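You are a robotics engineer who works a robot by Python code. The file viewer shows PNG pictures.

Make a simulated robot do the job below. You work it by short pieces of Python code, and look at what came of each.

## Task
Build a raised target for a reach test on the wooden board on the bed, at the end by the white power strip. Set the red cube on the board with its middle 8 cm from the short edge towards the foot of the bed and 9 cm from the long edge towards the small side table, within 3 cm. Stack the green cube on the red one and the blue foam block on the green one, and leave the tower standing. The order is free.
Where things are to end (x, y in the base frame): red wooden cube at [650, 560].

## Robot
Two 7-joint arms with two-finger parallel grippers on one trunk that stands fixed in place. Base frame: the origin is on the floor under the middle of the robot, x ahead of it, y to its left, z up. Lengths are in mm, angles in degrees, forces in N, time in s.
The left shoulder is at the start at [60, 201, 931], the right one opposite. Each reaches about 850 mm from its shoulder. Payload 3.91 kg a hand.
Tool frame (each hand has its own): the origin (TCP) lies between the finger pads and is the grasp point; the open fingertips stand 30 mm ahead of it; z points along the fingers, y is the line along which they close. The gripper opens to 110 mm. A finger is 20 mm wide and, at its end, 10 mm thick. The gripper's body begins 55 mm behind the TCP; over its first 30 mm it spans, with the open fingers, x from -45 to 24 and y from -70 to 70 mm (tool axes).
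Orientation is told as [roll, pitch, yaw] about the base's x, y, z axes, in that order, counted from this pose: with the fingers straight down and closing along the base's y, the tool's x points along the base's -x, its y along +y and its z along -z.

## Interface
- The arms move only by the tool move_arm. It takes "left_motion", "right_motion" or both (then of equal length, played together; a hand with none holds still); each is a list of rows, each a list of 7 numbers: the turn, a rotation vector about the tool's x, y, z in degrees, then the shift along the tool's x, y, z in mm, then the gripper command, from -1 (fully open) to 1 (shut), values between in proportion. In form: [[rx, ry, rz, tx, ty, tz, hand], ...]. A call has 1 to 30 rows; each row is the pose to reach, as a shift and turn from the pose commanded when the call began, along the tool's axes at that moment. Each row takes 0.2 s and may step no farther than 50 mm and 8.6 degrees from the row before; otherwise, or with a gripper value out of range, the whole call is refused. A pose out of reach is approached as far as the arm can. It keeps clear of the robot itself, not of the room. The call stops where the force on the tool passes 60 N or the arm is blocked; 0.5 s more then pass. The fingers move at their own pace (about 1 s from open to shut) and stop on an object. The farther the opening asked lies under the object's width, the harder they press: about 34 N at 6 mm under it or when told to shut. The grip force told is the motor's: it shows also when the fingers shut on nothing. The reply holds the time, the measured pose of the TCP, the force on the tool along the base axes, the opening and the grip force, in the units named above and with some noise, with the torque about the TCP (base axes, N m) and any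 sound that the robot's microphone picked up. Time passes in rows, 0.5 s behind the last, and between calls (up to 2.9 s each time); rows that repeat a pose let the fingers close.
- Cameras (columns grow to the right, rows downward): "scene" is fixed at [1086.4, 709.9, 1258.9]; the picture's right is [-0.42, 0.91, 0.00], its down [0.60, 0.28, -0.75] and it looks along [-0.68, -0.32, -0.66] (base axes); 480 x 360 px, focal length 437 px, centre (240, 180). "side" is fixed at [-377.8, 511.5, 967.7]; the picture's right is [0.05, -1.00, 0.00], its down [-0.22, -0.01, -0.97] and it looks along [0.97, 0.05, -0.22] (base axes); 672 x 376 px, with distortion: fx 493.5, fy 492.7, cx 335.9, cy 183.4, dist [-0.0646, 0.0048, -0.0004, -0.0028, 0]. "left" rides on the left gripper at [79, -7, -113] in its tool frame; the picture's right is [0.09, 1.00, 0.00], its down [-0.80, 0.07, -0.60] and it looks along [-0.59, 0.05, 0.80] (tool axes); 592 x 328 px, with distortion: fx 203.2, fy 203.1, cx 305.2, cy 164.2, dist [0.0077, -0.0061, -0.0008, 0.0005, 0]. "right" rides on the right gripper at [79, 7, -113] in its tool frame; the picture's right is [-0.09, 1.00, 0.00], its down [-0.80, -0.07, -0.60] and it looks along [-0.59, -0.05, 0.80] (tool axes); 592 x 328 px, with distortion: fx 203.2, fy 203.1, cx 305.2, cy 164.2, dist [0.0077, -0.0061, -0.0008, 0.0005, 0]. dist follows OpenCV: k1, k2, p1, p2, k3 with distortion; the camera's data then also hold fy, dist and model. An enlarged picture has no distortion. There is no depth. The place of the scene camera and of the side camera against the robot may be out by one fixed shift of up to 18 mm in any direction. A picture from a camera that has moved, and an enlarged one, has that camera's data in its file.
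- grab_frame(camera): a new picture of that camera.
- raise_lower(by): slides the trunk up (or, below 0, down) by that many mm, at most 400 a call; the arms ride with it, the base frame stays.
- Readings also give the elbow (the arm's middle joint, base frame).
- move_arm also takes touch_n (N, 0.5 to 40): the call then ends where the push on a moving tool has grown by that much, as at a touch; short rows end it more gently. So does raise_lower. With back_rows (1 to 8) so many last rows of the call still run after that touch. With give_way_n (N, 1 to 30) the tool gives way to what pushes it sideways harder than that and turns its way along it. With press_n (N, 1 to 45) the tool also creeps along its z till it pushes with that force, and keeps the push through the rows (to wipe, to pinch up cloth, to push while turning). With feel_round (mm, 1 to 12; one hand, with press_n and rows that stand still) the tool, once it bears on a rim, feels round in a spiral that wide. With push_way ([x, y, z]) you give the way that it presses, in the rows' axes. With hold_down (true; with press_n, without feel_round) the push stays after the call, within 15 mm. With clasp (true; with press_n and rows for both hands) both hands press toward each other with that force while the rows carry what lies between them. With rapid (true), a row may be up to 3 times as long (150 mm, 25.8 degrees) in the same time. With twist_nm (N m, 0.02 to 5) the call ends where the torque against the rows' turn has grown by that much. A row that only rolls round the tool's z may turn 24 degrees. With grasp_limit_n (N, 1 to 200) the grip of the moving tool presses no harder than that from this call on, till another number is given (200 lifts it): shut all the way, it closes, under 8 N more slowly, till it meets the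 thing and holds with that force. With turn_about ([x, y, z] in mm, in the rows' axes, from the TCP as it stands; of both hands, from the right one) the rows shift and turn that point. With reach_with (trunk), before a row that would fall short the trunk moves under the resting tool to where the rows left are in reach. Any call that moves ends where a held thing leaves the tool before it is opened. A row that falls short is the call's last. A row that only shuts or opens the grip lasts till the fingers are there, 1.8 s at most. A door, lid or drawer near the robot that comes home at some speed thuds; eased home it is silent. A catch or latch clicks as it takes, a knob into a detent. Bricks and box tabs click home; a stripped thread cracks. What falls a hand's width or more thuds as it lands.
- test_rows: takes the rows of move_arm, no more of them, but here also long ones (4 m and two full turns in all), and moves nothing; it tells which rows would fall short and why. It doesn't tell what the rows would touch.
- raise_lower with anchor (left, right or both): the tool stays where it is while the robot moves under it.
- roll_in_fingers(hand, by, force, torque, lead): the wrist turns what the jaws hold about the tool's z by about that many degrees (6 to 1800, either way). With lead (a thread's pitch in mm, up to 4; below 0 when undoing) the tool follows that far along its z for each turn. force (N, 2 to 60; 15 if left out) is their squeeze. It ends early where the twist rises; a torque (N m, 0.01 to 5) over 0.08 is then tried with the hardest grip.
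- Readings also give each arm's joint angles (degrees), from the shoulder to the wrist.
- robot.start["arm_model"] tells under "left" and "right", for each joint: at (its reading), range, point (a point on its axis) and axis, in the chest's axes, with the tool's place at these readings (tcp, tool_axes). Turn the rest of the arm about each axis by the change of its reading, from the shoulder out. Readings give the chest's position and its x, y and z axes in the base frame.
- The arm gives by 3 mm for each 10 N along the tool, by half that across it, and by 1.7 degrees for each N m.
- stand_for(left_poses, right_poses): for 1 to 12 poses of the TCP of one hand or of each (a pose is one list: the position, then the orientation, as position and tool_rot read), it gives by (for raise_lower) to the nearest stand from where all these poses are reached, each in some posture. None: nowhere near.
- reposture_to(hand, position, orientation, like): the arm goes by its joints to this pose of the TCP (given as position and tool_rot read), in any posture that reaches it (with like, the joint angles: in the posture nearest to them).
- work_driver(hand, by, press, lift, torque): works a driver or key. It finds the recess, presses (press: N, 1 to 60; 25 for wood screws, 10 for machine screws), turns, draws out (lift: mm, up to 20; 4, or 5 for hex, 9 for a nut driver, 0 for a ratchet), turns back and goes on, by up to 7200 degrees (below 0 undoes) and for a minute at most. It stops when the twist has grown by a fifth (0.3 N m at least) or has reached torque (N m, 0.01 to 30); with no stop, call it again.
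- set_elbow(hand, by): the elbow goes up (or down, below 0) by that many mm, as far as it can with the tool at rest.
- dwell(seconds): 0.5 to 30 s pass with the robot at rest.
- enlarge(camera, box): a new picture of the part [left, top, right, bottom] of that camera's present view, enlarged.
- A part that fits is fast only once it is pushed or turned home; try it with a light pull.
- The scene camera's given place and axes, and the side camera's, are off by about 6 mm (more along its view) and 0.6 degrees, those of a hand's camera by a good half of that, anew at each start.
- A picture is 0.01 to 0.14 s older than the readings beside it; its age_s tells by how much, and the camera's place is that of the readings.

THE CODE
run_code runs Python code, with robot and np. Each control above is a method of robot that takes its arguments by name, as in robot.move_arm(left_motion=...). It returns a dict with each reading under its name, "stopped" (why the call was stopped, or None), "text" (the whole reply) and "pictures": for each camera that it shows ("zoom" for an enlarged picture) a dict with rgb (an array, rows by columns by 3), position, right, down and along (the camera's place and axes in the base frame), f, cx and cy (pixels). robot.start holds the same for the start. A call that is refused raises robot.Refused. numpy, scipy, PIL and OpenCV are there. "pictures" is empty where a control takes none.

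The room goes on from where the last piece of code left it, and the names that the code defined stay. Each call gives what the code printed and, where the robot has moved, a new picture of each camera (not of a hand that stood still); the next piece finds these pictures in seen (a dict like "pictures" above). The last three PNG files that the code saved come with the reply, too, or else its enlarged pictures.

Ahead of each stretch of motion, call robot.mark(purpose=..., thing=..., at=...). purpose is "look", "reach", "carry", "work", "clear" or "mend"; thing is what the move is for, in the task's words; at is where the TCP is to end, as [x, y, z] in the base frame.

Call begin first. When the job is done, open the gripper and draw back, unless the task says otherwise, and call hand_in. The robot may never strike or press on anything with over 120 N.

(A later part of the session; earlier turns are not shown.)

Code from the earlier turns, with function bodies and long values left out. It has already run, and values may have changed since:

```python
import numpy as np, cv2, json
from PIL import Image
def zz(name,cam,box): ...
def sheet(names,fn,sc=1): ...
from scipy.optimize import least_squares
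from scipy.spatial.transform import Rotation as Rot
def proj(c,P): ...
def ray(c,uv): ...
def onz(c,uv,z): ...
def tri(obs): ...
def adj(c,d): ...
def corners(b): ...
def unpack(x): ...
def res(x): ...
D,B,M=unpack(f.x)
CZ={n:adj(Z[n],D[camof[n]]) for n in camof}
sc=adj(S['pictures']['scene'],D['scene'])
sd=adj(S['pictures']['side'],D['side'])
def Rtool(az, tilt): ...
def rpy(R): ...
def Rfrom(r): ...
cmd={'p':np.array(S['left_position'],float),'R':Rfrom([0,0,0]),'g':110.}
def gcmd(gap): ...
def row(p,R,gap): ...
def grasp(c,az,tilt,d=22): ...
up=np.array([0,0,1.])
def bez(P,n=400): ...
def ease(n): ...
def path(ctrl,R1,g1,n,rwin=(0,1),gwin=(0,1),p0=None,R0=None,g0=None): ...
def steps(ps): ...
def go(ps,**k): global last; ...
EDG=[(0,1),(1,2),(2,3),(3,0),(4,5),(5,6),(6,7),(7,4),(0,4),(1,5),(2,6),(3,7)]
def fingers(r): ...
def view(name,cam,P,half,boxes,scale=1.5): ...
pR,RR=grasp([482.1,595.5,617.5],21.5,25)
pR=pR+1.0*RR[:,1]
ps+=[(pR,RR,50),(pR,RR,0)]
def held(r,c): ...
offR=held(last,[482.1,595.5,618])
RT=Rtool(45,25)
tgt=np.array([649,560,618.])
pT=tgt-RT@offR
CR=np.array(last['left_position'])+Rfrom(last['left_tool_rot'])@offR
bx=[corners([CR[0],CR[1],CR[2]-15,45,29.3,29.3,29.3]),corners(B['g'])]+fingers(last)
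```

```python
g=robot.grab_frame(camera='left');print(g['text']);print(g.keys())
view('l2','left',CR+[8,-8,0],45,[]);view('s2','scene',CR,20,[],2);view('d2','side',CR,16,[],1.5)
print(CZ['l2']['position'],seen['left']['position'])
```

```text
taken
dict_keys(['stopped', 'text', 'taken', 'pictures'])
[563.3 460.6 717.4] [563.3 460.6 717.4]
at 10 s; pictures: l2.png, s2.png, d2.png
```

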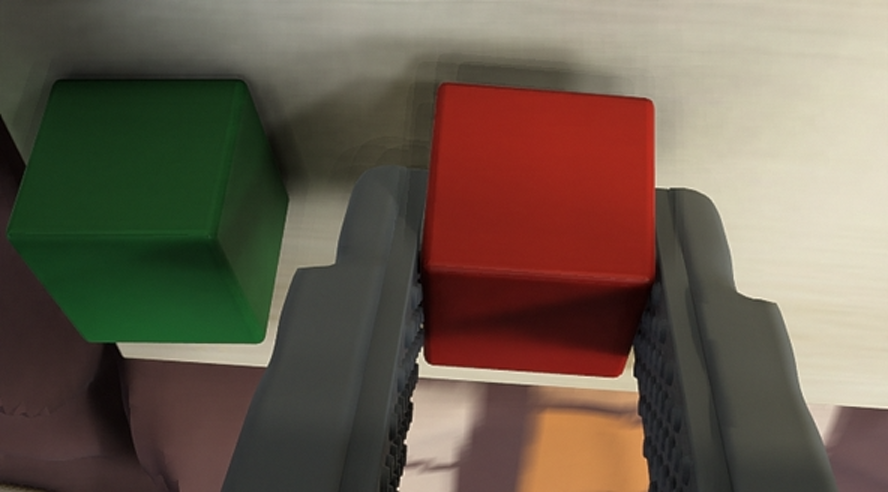

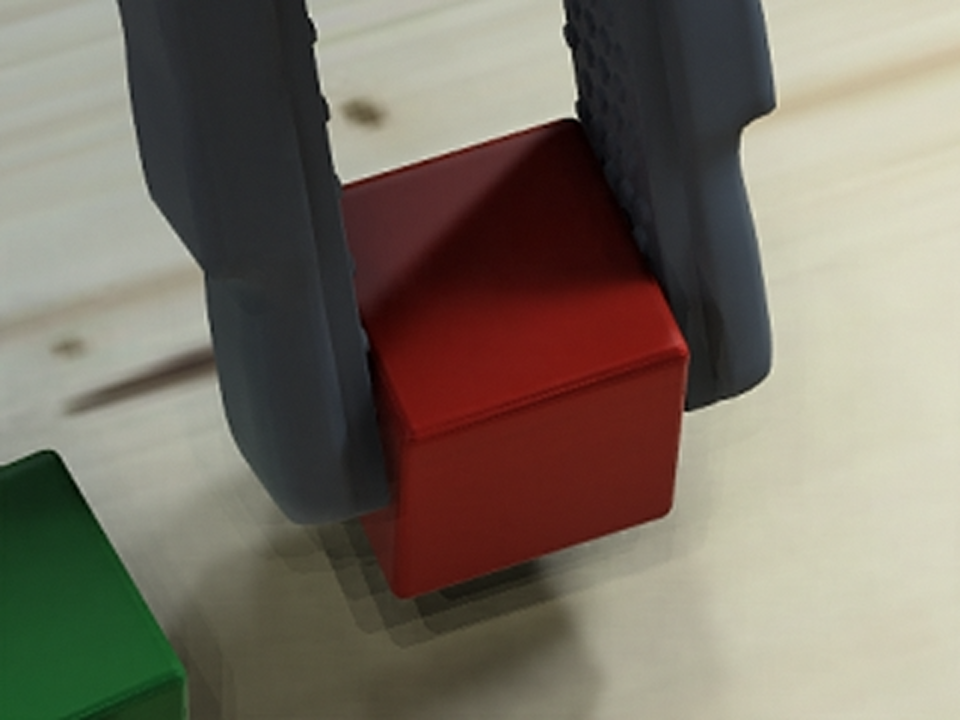

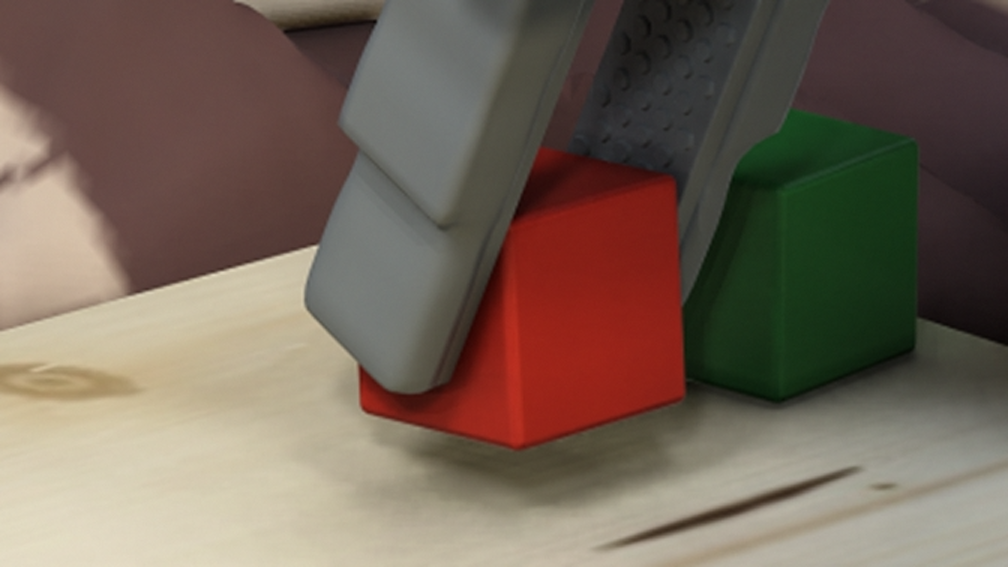

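```python
def box6(x,dim):
    R=Rot.from_euler('xyz',x[3:6],degrees=True).as_matrix()
    L=np.array([[i*dim[0]/2,j*dim[1]/2,k*dim[2]/2] for k in(1,-1) for i,j in((1,1),(-1,1),(-1,-1),(1,-1))])
    return x[:3]+L@R.T
def fit6(obs,x0,dim,flat=False):
    x0=np.array(x0,float);cor=[]
    for c,pp,s in obs:
        q=proj(c,box6(x0,dim))
        for p in pp:
            if len(p)==3: i=p[2]
            else: i=int(np.argmin(np.linalg.norm(q-np.array(p[:2])/s,axis=1)))
            cor.append((c,i,np.array(p[:2])/s))
    def rs(x):
        C=box6(x,dim);r=[]
        for c,i,p in cor:r+=list((proj(c,C[i])[0]-p)*np.linalg.norm(C[i]-c['position'])/c['f'])
        if flat:r+=[x[3]*10,x[4]*10]
        return r
    f=least_squares(rs,x0);print(f.x.round(1),'rms mm',np.sqrt(np.mean(f.fun**2)).round(2),[i for _,i,_ in cor]);return f.x
oL=(CZ['l2'],[(438,82,6),(655,98,5),(656,282,1),(422,267,2),(425,364,3),(624,377,0)],1.5)
oS=(CZ['s2'],[(575,116,1),(690,350,0),(410,440,3),(397,602,7),(672,515,4)],2)
oD=(CZ['d2'],[(676,177,2),(686,402,6),(518,452,5),(361,412,4),(510,226,1)],1.5)
x0=[*CR,0,0,45];dm=[29.2]*3
for o in([oL],[oS],[oD],[oS,oD],[oL,oS,oD]):fit6(o,x0,dm)
gL=(CZ['l2'],[(54,79,6),(246,79,5),(216,238,1),(6,235,2),(85,343,3),(266,345,0)],1.5)
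fit6([gL],[698.7,525.3,618,0,0,51.7],dm,True)
```

```text
[649.4 557.9 623.9  -0.    4.1  45.7] rms mm 0.21 [6, 5, 1, 2, 3, 0]
[6.437e+02 5.540e+02 6.206e+02 2.000e-01 3.900e+00 4.520e+01] rms mm 0.08 [1, 0, 3, 7, 4]
[6.577e+02 5.561e+02 6.239e+02 1.000e-01 3.700e+00 4.550e+01] rms mm 0.09 [2, 6, 5, 4, 1]
[6.482e+02 5.557e+02 6.270e+02 1.000e-01 3.800e+00 4.520e+01] rms mm 0.18 [1, 0, 3, 7, 4, 2, 6, 5, 4, 1]
[6.476e+02 5.556e+02 6.265e+02 1.000e-01 4.200e+00 4.530e+01] rms mm 0.46 [6, 5, 1, 2, 3, 0, 1, 0, 3, 7, 4, 2, 6, 5, 4, 1]
[700.3 528.  614.7  -0.    0.   51.3] rms mm 0.16 [6, 5, 1, 2, 3, 0]
at 10 s; pictures: none, as the robot has not moved
```

```python
offR2=held(last,[648.5,556,627]);print(offR2)
RT2=Rtool(45,29)
pT2=np.array([649,561,618.])-RT2@offR2
robot.mark(purpose='carry',thing='red cube',at=pT2.round(1).tolist())
ps=path([pT2+3*up],RT2,0,3,g0=0)+[(pT2+k*up,RT2,0) for k in(1.5,0,-1.5,-3,-4.5)]
go(ps,touch_n=3)
CR=np.array(last['left_position'])+Rfrom(last['left_tool_rot'])@offR2;print(CR)
bx=[box6(np.r_[CR,0,0,45],dm)]
view('s2','scene',CR,20,bx,1.5);view('d2','side',CR,16,bx,1.2)
```

```text
[ 1.66999468 -0.15239642 23.40102333]
steps [2.9 1.9]
stopped stopped in row 8 (left hand): the force on the tool changed by as much as was asked; the commanded pose now lies on the row's line, as far along as the tool got
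t: 11.9
left_position: [643.0, 553.4, 638.6]
left_tool_rot: [-0.1, -28.9, 45.1]
left_ft_force: [0.1, -0.1, 1.2]
left_wrist_torque: [0.01, 0.0, 0.02]
left_finger_gap: 29.2
left_gripper_force: 19.7
left_joint angles: [19.5, 70.5, -29.4, 48.1, 0.4, 26.5, 20.3]
left_elbow: [360.8, 340.2, 1000.9]
left joints allow a turn about the tool's z of: [220.0, -180.0]
trunk travel left (down, up): [-375.0, 215.0]
chest position: [2.6, 0.4, 930.3]
chest axes: [[1.0, -0.0001, -0.0023], [0.0, 1.0, -0.0011], [0.0023, 0.0011, 1.0]]
stopped in row 8 (left hand): the force on the tool changed by as much as was asked; the commanded pose now lies on the row's line, as far along as the tool got
cmd [643.  553.4 638.6] [ -0.1 -28.9  45.1]
[650.08769161 560.23871666 617.30641923]
at 12 s; pictures: scene, left, side, s2.png, d2.png
```

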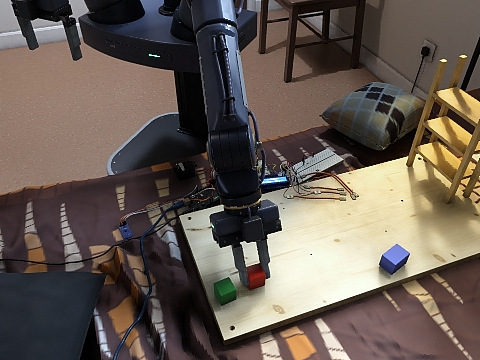

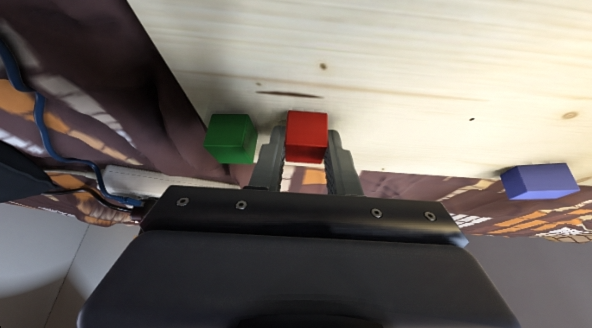

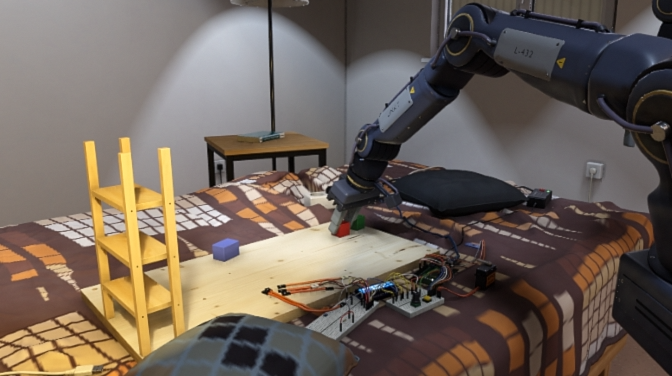

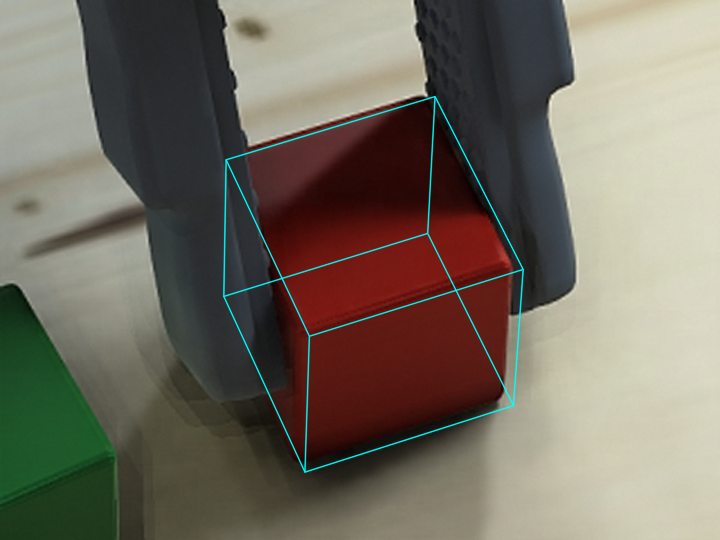

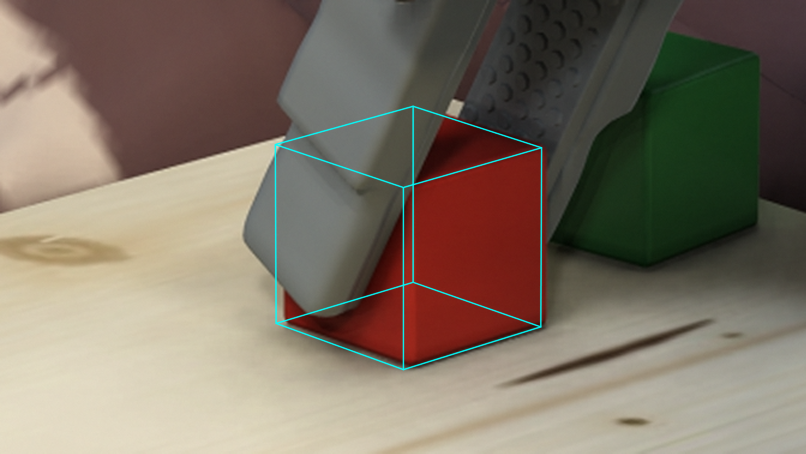

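```python
p0=cmd['p'].copy();R0=cmd['R'].copy()
pUp=p0+42*up
robot.mark(purpose='clear',thing='red cube',at=pUp.round(1).tolist())
go([(p0,R0,43)]+path([pUp],R0,43,4,g0=43))
az=51.7;e=np.array([np.cos(np.radians(az)),np.sin(np.radians(az)),0])
pG,RG=grasp(np.array([699.5,526.6,618.5])+2.5*e,az,30)
robot.mark(purpose='reach',thing='green cube',at=pG.round(1).tolist())
go(path([cmd['p']+6*up,pG+52*up,pG+34*up],RG,44,6))
bx=[box6(np.r_[649.3,559,617.7,0,0,45],dm),corners(B['g'])]+fingers(last)
view('l3','left',[685,535,630],50,bx);view('s3','scene',[678,538,635],30,bx);view('d3','side',[678,538,635],25,bx)
```

```text
steps [14.4  0. ]
stopped None
t: 13.7
left_position: [642.8, 551.9, 681.2]
left_tool_rot: [0.0, -28.8, 45.1]
left_ft_force: [0.6, -0.3, 0.4]
left_wrist_torque: [-0.03, -0.01, 0.0]
left_finger_gap: 43.1
left_gripper_force: 0.0
left_joint angles: [17.5, 65.3, -29.8, 51.1, -0.1, 29.0, 19.7]
left_elbow: [352.5, 332.6, 1030.9]
left joints allow a turn about the tool's z of: [220.0, -180.0]
trunk travel left (down, up): [-375.0, 215.0]
chest position: [2.6, 0.4, 930.3]
chest axes: [[1.0, 0.0, -0.0024], [0.0, 1.0, -0.0011], [0.0024, 0.0011, 1.0]]
cmd [643.  553.4 680.6] [ -0.1 -28.9  45.1]
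steps [16.3  1.6]
stopped None
t: 15.4
left_position: [694.9, 518.7, 670.4]
left_tool_rot: [0.1, -29.9, 51.6]
left_ft_force: [-0.7, 0.2, -0.1]
left_wrist_torque: [0.0, 0.0, 0.03]
left_finger_gap: 43.1
left_gripper_force: 0.1
left_joint angles: [14.0, 76.1, -36.5, 34.2, 0.0, 39.2, 35.0]
left_elbow: [379.3, 303.6, 981.6]
left joints allow a turn about the tool's z of: [220.0, -150.0]
trunk travel left (down, up): [-375.0, 215.0]
chest position: [2.8, 0.4, 930.3]
chest axes: [[1.0, 0.0, -0.0026], [0.0, 1.0, -0.001], [0.0026, 0.001, 1.0]]
cmd [694.2 519.9 671.6] [ -0.  -30.   51.7]
at 15 s; pictures: scene, left, side, l3.png, s3.png, d3.png
```

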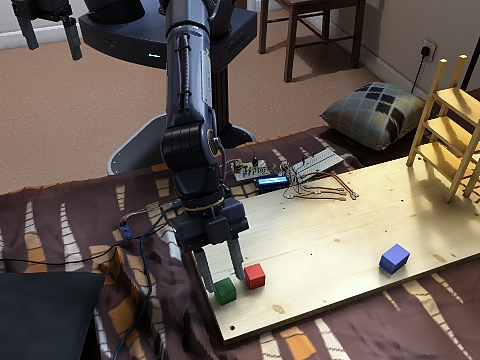

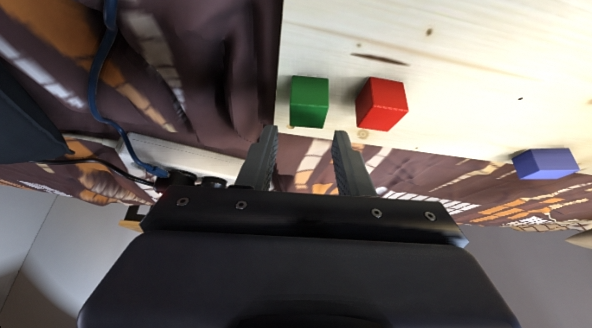

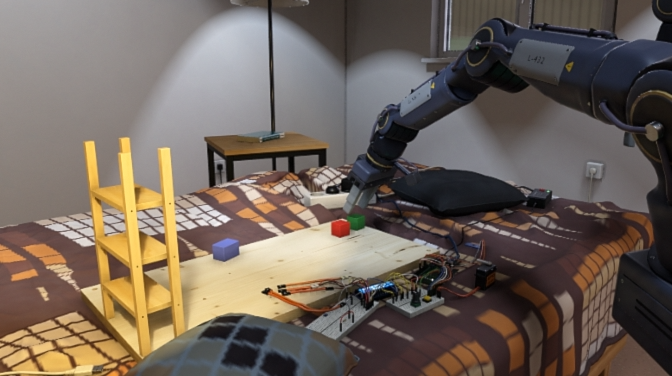

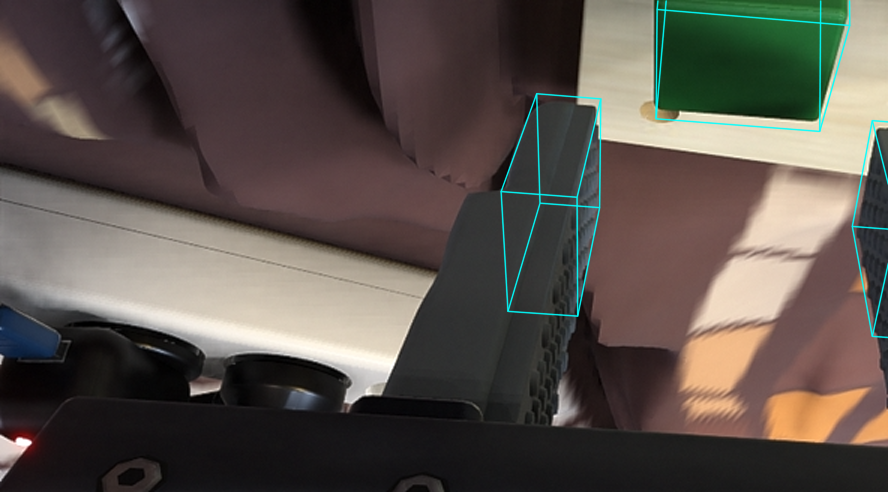

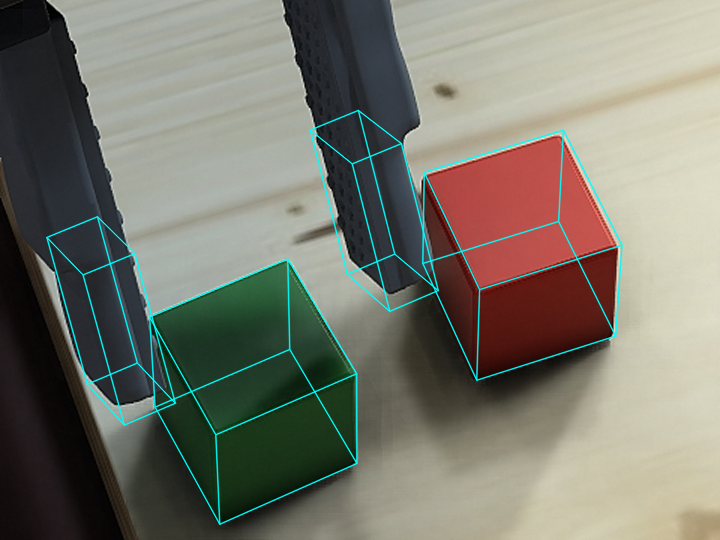

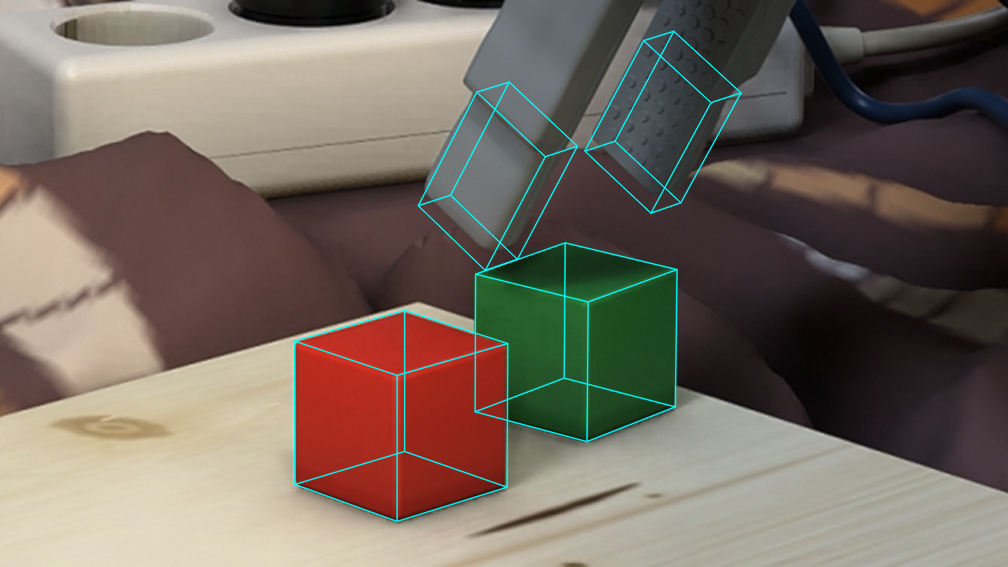

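```python
robot.mark(purpose='reach',thing='green cube',at=pG.round(1).tolist())
go(path([pG],RG,44,5)+[(pG,RG,44),(pG,RG,0)],grasp_limit_n=20)
seen_l=last['pictures']['left']; seen['left']=seen_l
bx=[box6(np.r_[649.3,558.6,617.7,0,0,45],dm),corners(B['g'])]
view('l3','left',[690,531,620],45,bx);view('s3','scene',[678,538,625],30,bx);view('d3','side',[678,538,625],20,bx)
```

```text
steps [10.1  0. ]
stopped None
t: 18.0
left_position: [695.2, 520.2, 637.5]
left_tool_rot: [0.0, -30.0, 51.7]
left_ft_force: [-0.3, -0.7, 0.4]
left_mean force: [-0.14, -0.11, -0.11]
left_wrist_torque: [-0.04, -0.01, -0.03]
left_finger_gap: 29.5
left_gripper_force: 19.7
left_joint angles: [16.0, 80.3, -36.5, 31.0, 0.0, 37.7, 36.1]
left_elbow: [380.5, 308.7, 952.8]
left joints allow a turn about the tool's z of: [220.0, -150.0]
trunk travel left (down, up): [-375.0, 215.0]
chest position: [2.8, 0.4, 930.3]
chest axes: [[1.0, 0.0, -0.0026], [0.0, 1.0, -0.001], [0.0026, 0.001, 1.0]]
cmd [694.2 519.9 637.6] [ -0.  -30.   51.7]
Traceback (most recent call last):
  File "code16", line 4, in <module>
    seen_l=last['pictures']['left']; seen['left']=seen_l
           ~~~~~~~~~~~~~~~~^^^^^^^^
KeyError: 'left'
at 18 s; pictures: scene, left, side
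```

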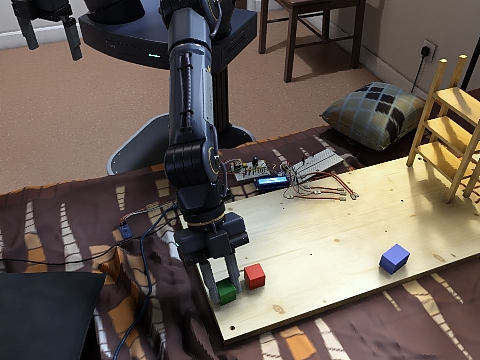

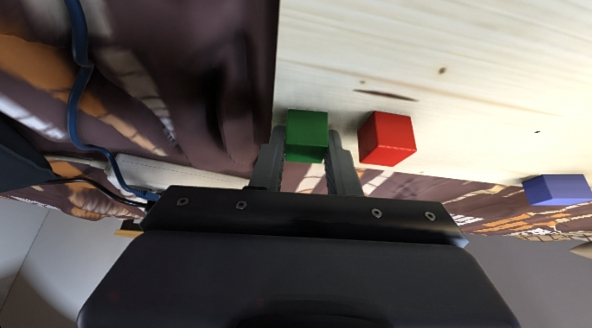

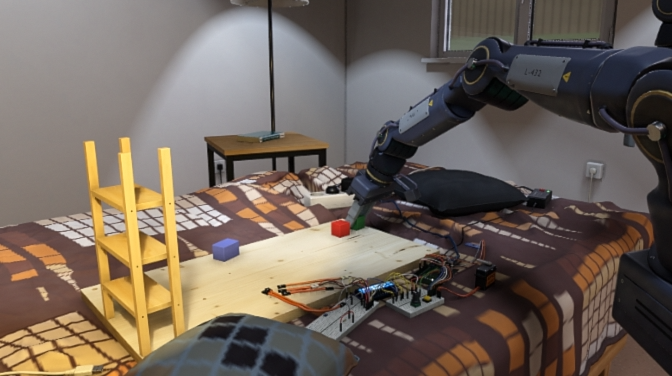

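```python
offG=held(last,[698.7,525.3,617.7]);print(offG)
RED=np.array([649.3,558.6,617.7])
RS=Rtool(45,30)
pS=RED+30*up-RS@offG
robot.mark(purpose='carry',thing='green cube',at=pS.round(1).tolist())
go(path([cmd['p']+62*up,pS+32*up,pS+10*up],RS,0,8,rwin=(0.3,0.9),g0=0))
seen['left']=robot.grab_frame(camera='left')['pictures']['left']
CG=np.array(last['left_position'])+Rfrom(last['left_tool_rot'])@offG;print(CG)
view('l4','left',CG-18*up,48,[]);view('s4','scene',CG-15*up,24,[],2);view('d4','side',CG-18*up,20,[],1.5)
```

```text
[ 4.55524965  0.41415577 20.23309605]
steps [18.3  2.1]
stopped None
t: 19.8
left_position: [645.0, 553.4, 677.2]
left_tool_rot: [-0.1, -29.9, 45.0]
left_ft_force: [0.2, 0.1, -1.0]
left_wrist_torque: [0.01, 0.02, 0.01]
left_finger_gap: 29.5
left_gripper_force: 19.5
left_joint angles: [17.5, 65.8, -29.8, 51.3, -0.6, 27.3, 20.3]
left_elbow: [356.0, 337.9, 1030.4]
left joints allow a turn about the tool's z of: [220.0, -180.0]
trunk travel left (down, up): [-375.0, 215.0]
chest position: [2.7, 0.5, 930.3]
chest axes: [[1.0, -0.0001, -0.0025], [0.0001, 1.0, -0.0012], [0.0025, 0.0012, 1.0]]
cmd [645.2 553.9 677.5] [ -0. -30.  45.]
[649.07189026 558.00765338 657.3886588 ]
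at 20 s; pictures: scene, left, side, l4.png, s4.png, d4.png
```

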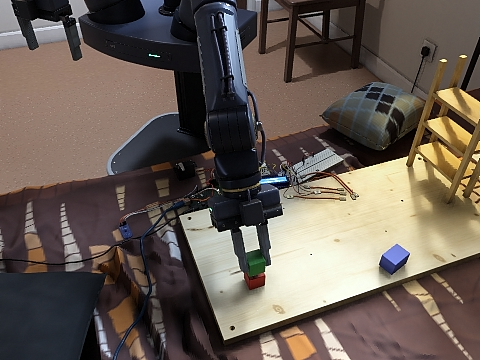

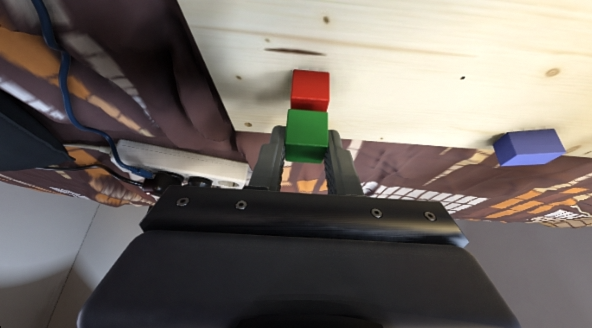

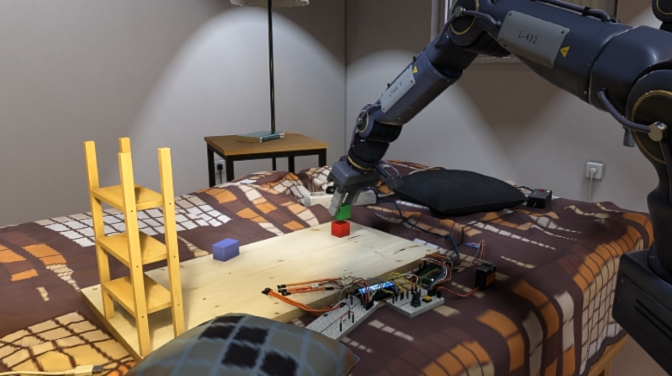

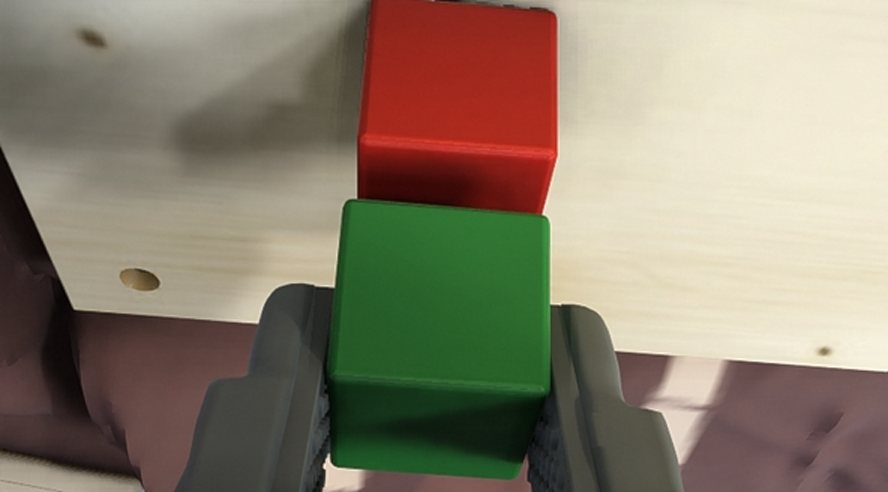

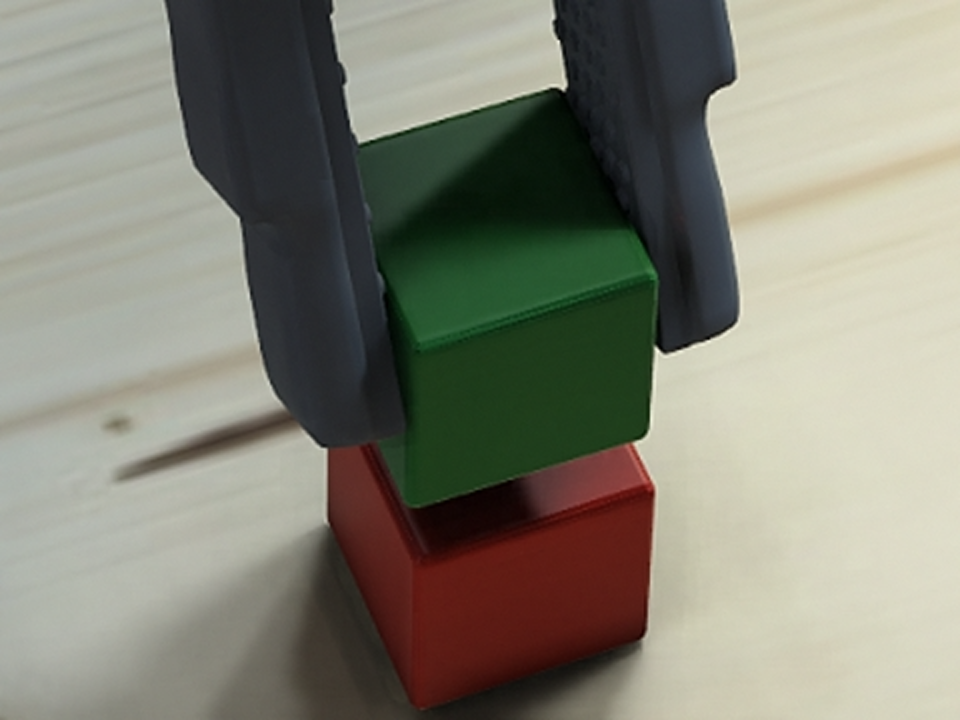

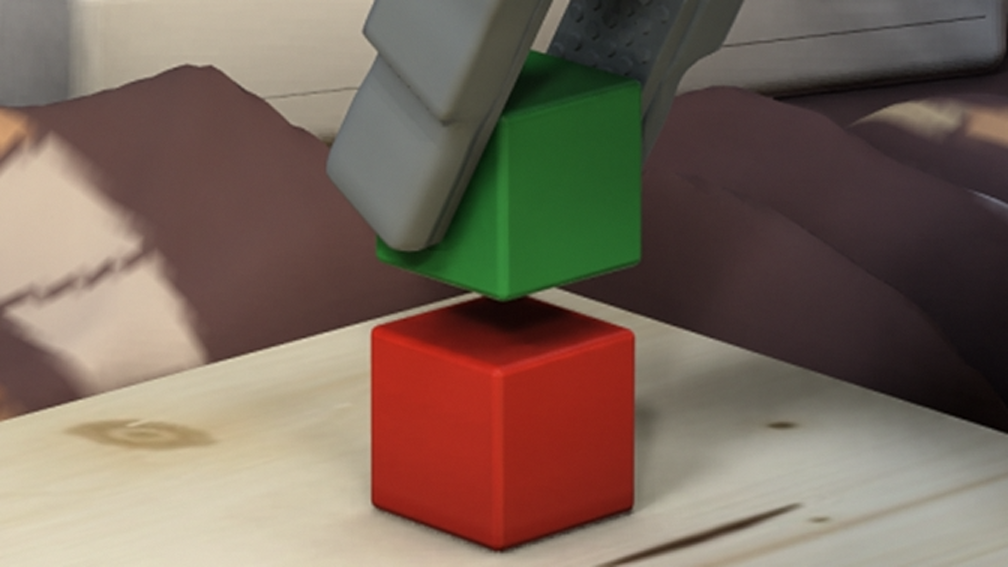

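```python
gS=(CZ['s4'],[(560,86,1),(657,276,0),(415,351,3),(410,510,7),(649,436,4)],2)
gD=(CZ['d4'],[(641,82,2),(641,263,6),(504,303,5),(376,260,4),(504,117,1)],1.5)
rS=(CZ['s4'],[(656,485,0),(416,562,3),(416,712,7),(647,638,4),(328,522,6)],2)
rD=(CZ['d4'],[(635,329,2),(634,510,6),(499,552,5),(371,505,4),(499,370,1),(371,328,0)],1.5)
xg=fit6([gS,gD],[*CG,0,0,45],dm);xr=fit6([rS,rD],[*RED,0,0,45],dm)
dl=xr[:3]+30*up-xg[:3];print(dl)
assert np.linalg.norm(dl[:2])<4 and abs(xg[4])<2.5
pS=cmd['p']+dl
robot.mark(purpose='carry',thing='green cube',at=pS.round(1).tolist())
ps=path([pS+3*up],RS,0,3,g0=0)+[(pS+k*up,RS,0) for k in(1.5,0,-1.5,-3,-4.5)]
go(ps,touch_n=3)
view('s4','scene',RED+15*up,24,[],1.5);view('d4','side',RED+15*up,20,[],1.2)
```

```text
[6.512e+02 5.580e+02 6.570e+02 1.000e-01 0.000e+00 4.480e+01] rms mm 0.2 [1, 0, 3, 7, 4, 2, 6, 5, 4, 1]
[ 6.500e+02  5.589e+02  6.175e+02  2.000e-01 -3.000e-01  4.510e+01] rms mm 0.2 [0, 3, 7, 4, 6, 2, 6, 5, 4, 1, 0]
[-1.22259372  0.83911571 -9.51687482]
steps [3.2 0. ]
stopped stopped in row 8 (left hand): the force on the tool changed by as much as was asked; the commanded pose now lies on the row's line, as far along as the tool got
t: 21.9
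left_position: [643.4, 554.7, 667.1]
left_tool_rot: [-0.1, -30.0, 45.0]
left_ft_force: [0.3, 1.1, 1.1]
left_wrist_torque: [0.04, -0.05, 0.0]
left_finger_gap: 29.5
left_gripper_force: 20.0
left_joint angles: [18.1, 66.8, -29.6, 50.9, -0.5, 26.4, 20.3]
left_elbow: [354.2, 336.8, 1024.3]
left joints allow a turn about the tool's z of: [220.0, -180.0]
trunk travel left (down, up): [-375.0, 215.0]
chest position: [2.6, 0.4, 930.3]
chest axes: [[1.0, 0.0, -0.0023], [0.0, 1.0, -0.0011], [0.0023, 0.0011, 1.0]]
stopped in row 8 (left hand): the force on the tool changed by as much as was asked; the commanded pose now lies on the row's line, as far along as the tool got
cmd [643.4 554.7 667.1] [ -0.1 -30.   45. ]
at 22 s; pictures: scene, left, side, s4.png, d4.png
```

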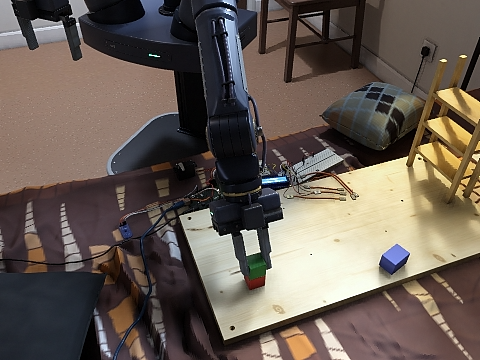

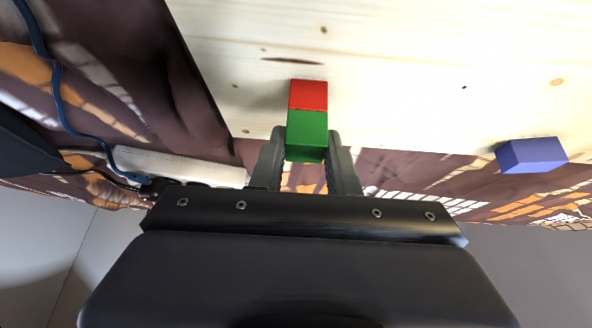

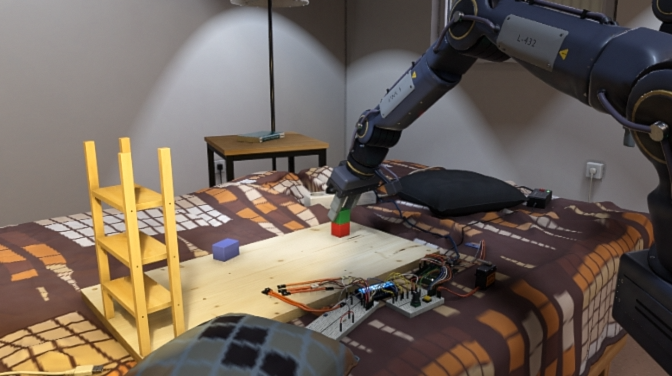

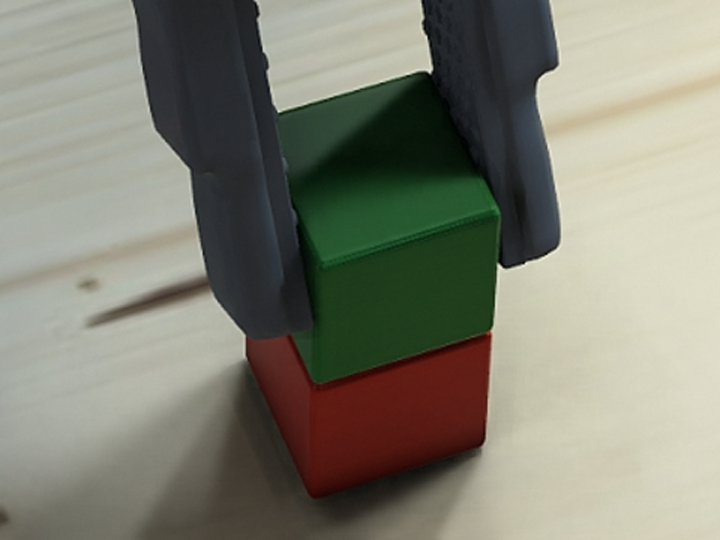

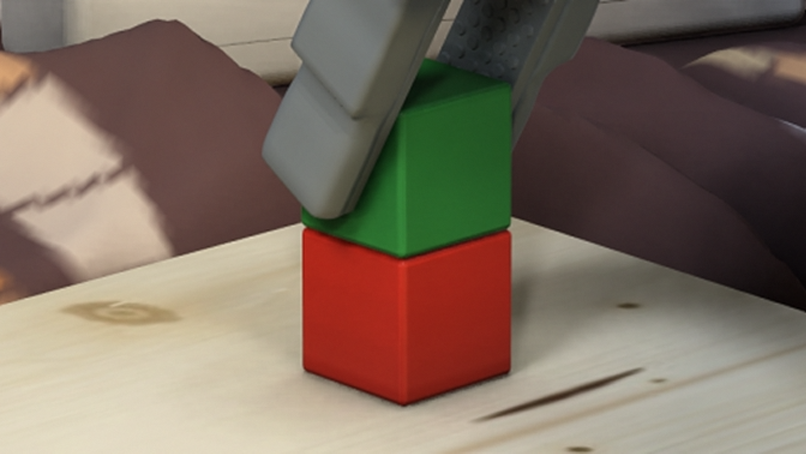

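```python
p0=cmd['p'].copy();R0=cmd['R'].copy()
pUp=p0-30*R0[:,2]+24*up
robot.mark(purpose='clear',thing='green cube',at=pUp.round(1).tolist())
go([(p0,R0,46)]+path([pUp],R0,66,4,g0=46))
az=63.1;e=np.array([np.cos(np.radians(az)),np.sin(np.radians(az)),0])
pB,RB=grasp(np.array([509.6,776.2,618.5])+2.5*e,az,30)
preB=pB-20*RB[:,2]+24*up
robot.mark(purpose='reach',thing='blue foam block',at=pB.round(1).tolist())
go(path([cmd['p']+np.array([-30,35,8]),preB+45*up-15*RB[:,2],preB],RB,66,11))
seen['left']=robot.grab_frame(camera='left')['pictures']['left']
bx=[corners(B['b'])]+fingers(last)
view('l5','left',[509,775,635],48,bx);view('s5','scene',[505,770,635],32,bx);view('d5','side',[505,770,640],30,bx)
```

```text
steps [17.9  0. ]
stopped None
t: 23.8
left_position: [633.1, 544.7, 718.0]
left_tool_rot: [0.2, -29.8, 44.8]
left_ft_force: [0.3, 1.1, -0.3]
left_wrist_torque: [-0.03, 0.0, 0.02]
left_finger_gap: 66.4
left_gripper_force: 0.1
left_joint angles: [13.8, 59.3, -31.3, 58.5, -1.5, 27.6, 20.5]
left_elbow: [341.6, 325.2, 1066.3]
left joints allow a turn about the tool's z of: [220.0, -180.0]
trunk travel left (down, up): [-375.0, 215.0]
chest position: [2.6, 0.5, 930.3]
chest axes: [[1.0, 0.0, -0.0024], [0.0, 1.0, -0.0011], [0.0024, 0.0011, 1.0]]
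cmd [632.8 544.1 717.1] [ -0.1 -30.   45. ]
steps [36.6  2.5]
stopped None
t: 26.4
left_position: [500.5, 759.5, 680.1]
left_tool_rot: [0.5, -30.1, 62.8]
left_ft_force: [-0.3, 0.4, 0.1]
left_wrist_torque: [0.0, -0.02, 0.01]
left_finger_gap: 66.4
left_gripper_force: 0.0
left_joint angles: [41.2, 64.3, -26.7, 39.3, 4.0, 33.6, 14.6]
left_elbow: [290.3, 439.9, 999.4]
left joints allow a turn about the tool's z of: [210.0, -170.0]
trunk travel left (down, up): [-375.0, 215.0]
chest position: [2.4, 0.9, 930.3]
chest axes: [[1.0, 0.0, -0.0021], [-0.0001, 1.0, -0.0016], [0.0021, 0.0016, 1.0]]
cmd [501.2 759.7 678.9] [  0.  -30.   63.1]
at 26 s; pictures: scene, left, side, l5.png, s5.png, d5.png
```

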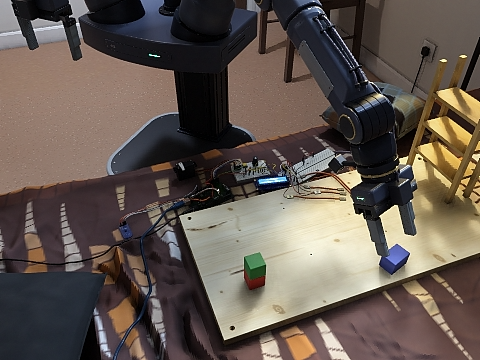

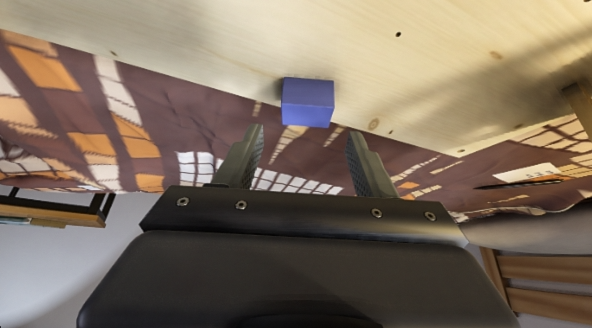

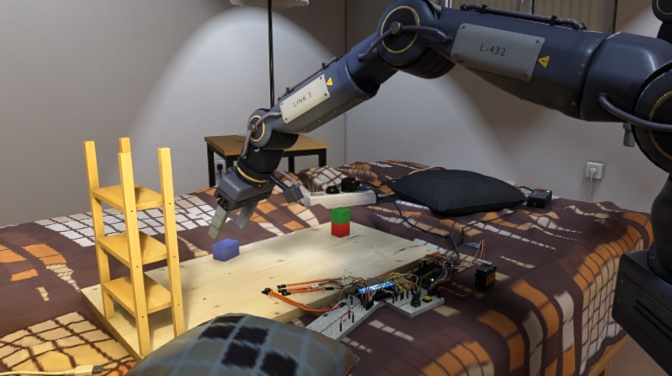

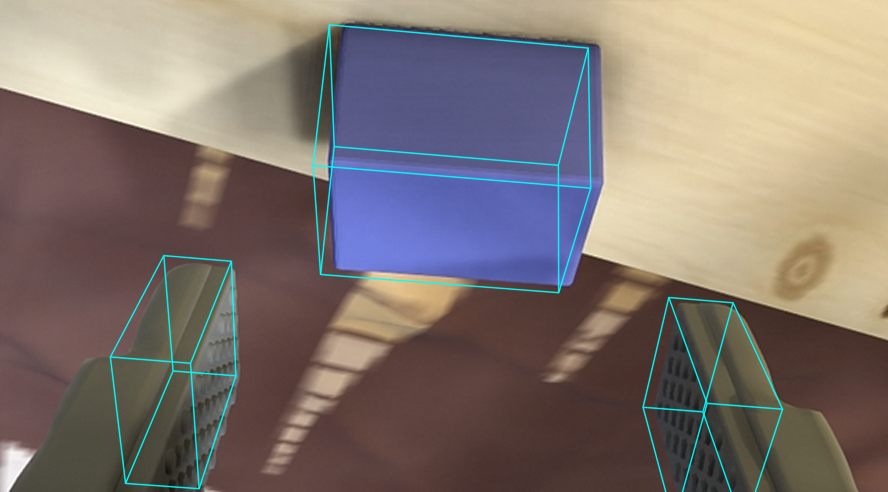

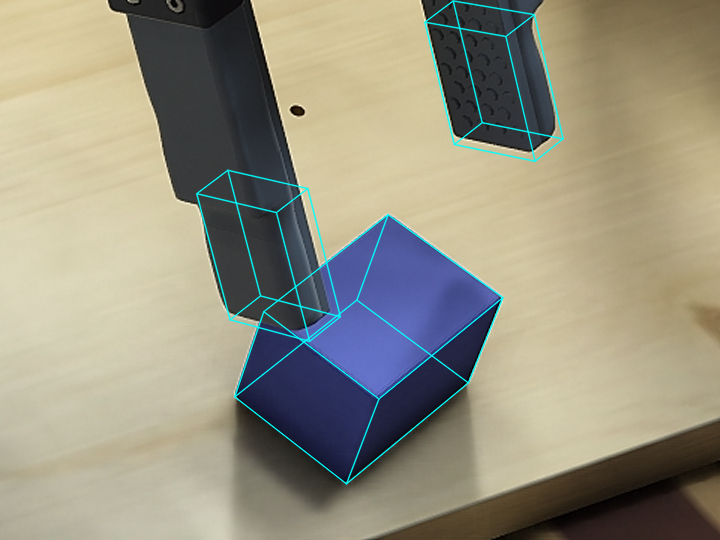

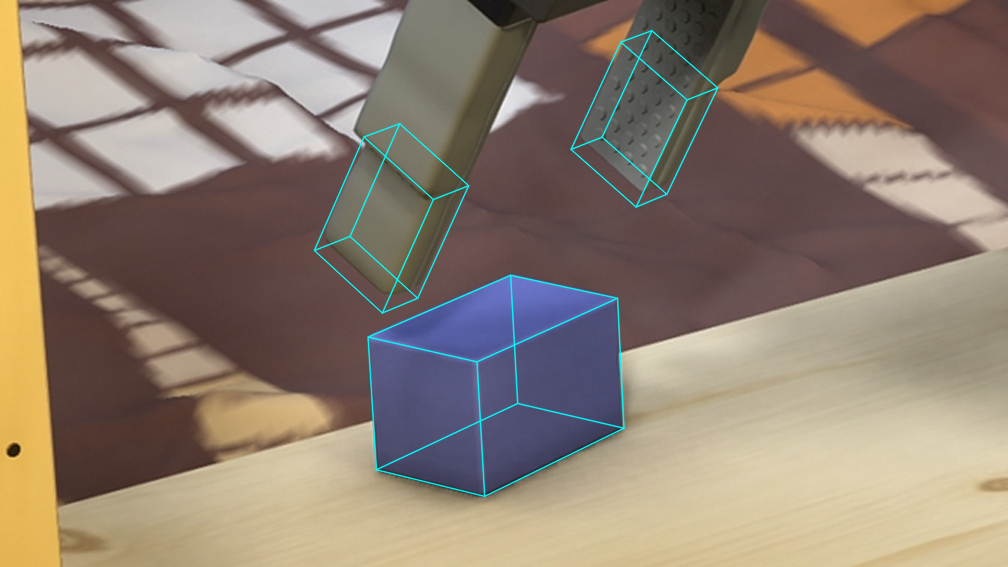

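```python
pB2=pB+0.8*RB[:,1]-0.5*up
robot.mark(purpose='reach',thing='blue foam block',at=pB2.round(1).tolist())
go(path([pB2],RB,60,5)+[(pB2,RB,60),(pB2,RB,0)],grasp_limit_n=8)
seen['left']=robot.grab_frame(camera='left')['pictures']['left']
bx=[corners(B['b'])]
view('s5','scene',[509,775,622],26,bx,1.3);view('d5','side',[509,775,622],22,bx,1.2)
```

```text
steps [12.7  0. ]
stopped None
t: 31.1
left_position: [504.6, 770.0, 638.7]
left_tool_rot: [0.3, -30.1, 62.9]
left_ft_force: [0.0, 0.9, 2.4]
left_mean force: [0.01, -0.08, 0.58]
left_wrist_torque: [0.02, 0.02, 0.0]
left_finger_gap: 27.3
left_gripper_force: 4.2
left_joint angles: [44.6, 72.3, -26.1, 29.0, 4.5, 35.4, 15.3]
left_elbow: [288.0, 449.7, 949.5]
left joints allow a turn about the tool's z of: [200.0, -170.0]
trunk travel left (down, up): [-375.0, 215.0]
chest position: [2.3, 0.9, 930.3]
chest axes: [[1.0, 0.0, -0.002], [0.0, 1.0, -0.0016], [0.002, 0.0016, 1.0]]
cmd [505.  769.  637.1] [ -0.  -30.   63.1]
at 31 s; pictures: scene, left, side, s5.png, d5.png
```

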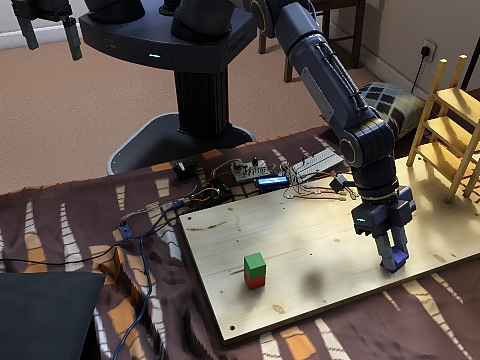

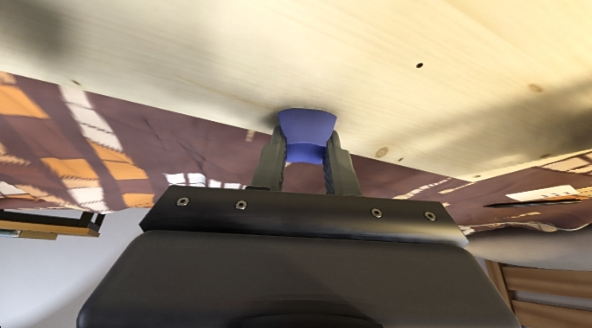

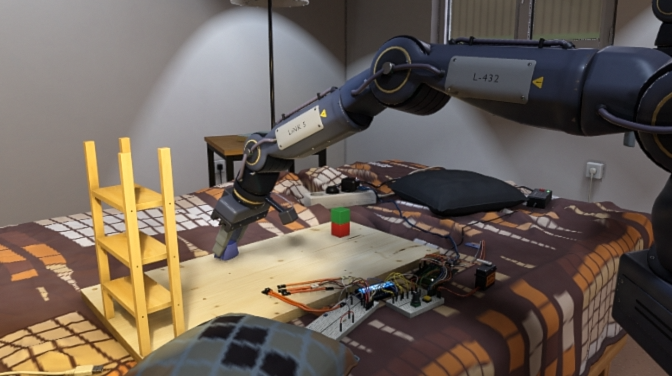

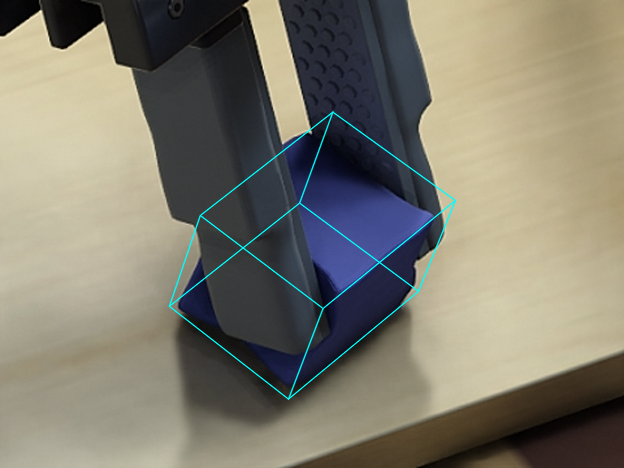

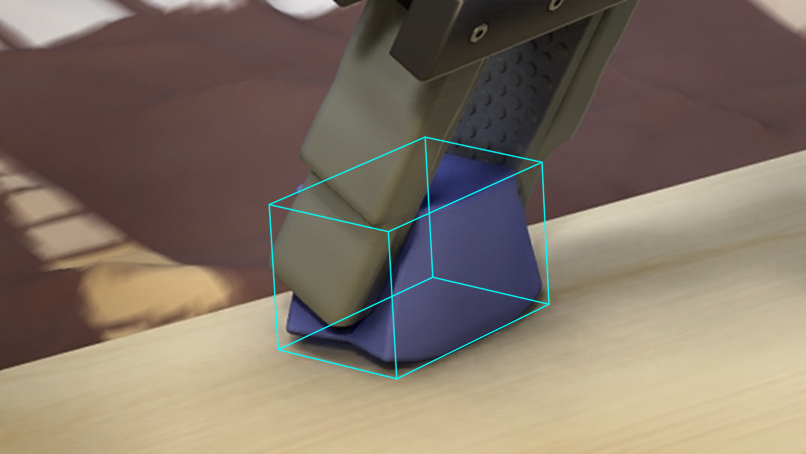

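```python
robot.mark(purpose='reach',thing='blue foam block',at=pB2.round(1).tolist())
go([(pB2,RB,37)],grasp_limit_n=4)
seen['left']=robot.grab_frame(camera='left')['pictures']['left']
view('l5','left',[509,775,620],45,[],1.2);view('s5','scene',[509,775,622],26,bx,1.3);view('d5','side',[509,775,622],22,bx,1.2)
```

```text
steps [0. 0.]
stopped None
t: 32.5
left_position: [504.8, 769.6, 638.3]
left_tool_rot: [0.2, -30.1, 63.1]
left_ft_force: [0.0, -0.2, 0.6]
left_mean force: [0.07, 0.12, 0.99]
left_wrist_torque: [0.03, 0.0, -0.01]
left_finger_gap: 37.6
left_gripper_force: 2.1
left_joint angles: [44.5, 72.2, -26.0, 29.4, 4.6, 34.9, 15.3]
left_elbow: [285.5, 447.9, 951.1]
left joints allow a turn about the tool's z of: [200.0, -170.0]
trunk travel left (down, up): [-375.0, 215.0]
chest position: [2.3, 1.0, 930.3]
chest axes: [[1.0, 0.0, -0.0021], [0.0, 1.0, -0.0017], [0.0021, 0.0017, 1.0]]
cmd [505.  769.  637.1] [ -0.  -30.   63.1]
at 33 s; pictures: scene, left, side, l5.png, s5.png, d5.png
```

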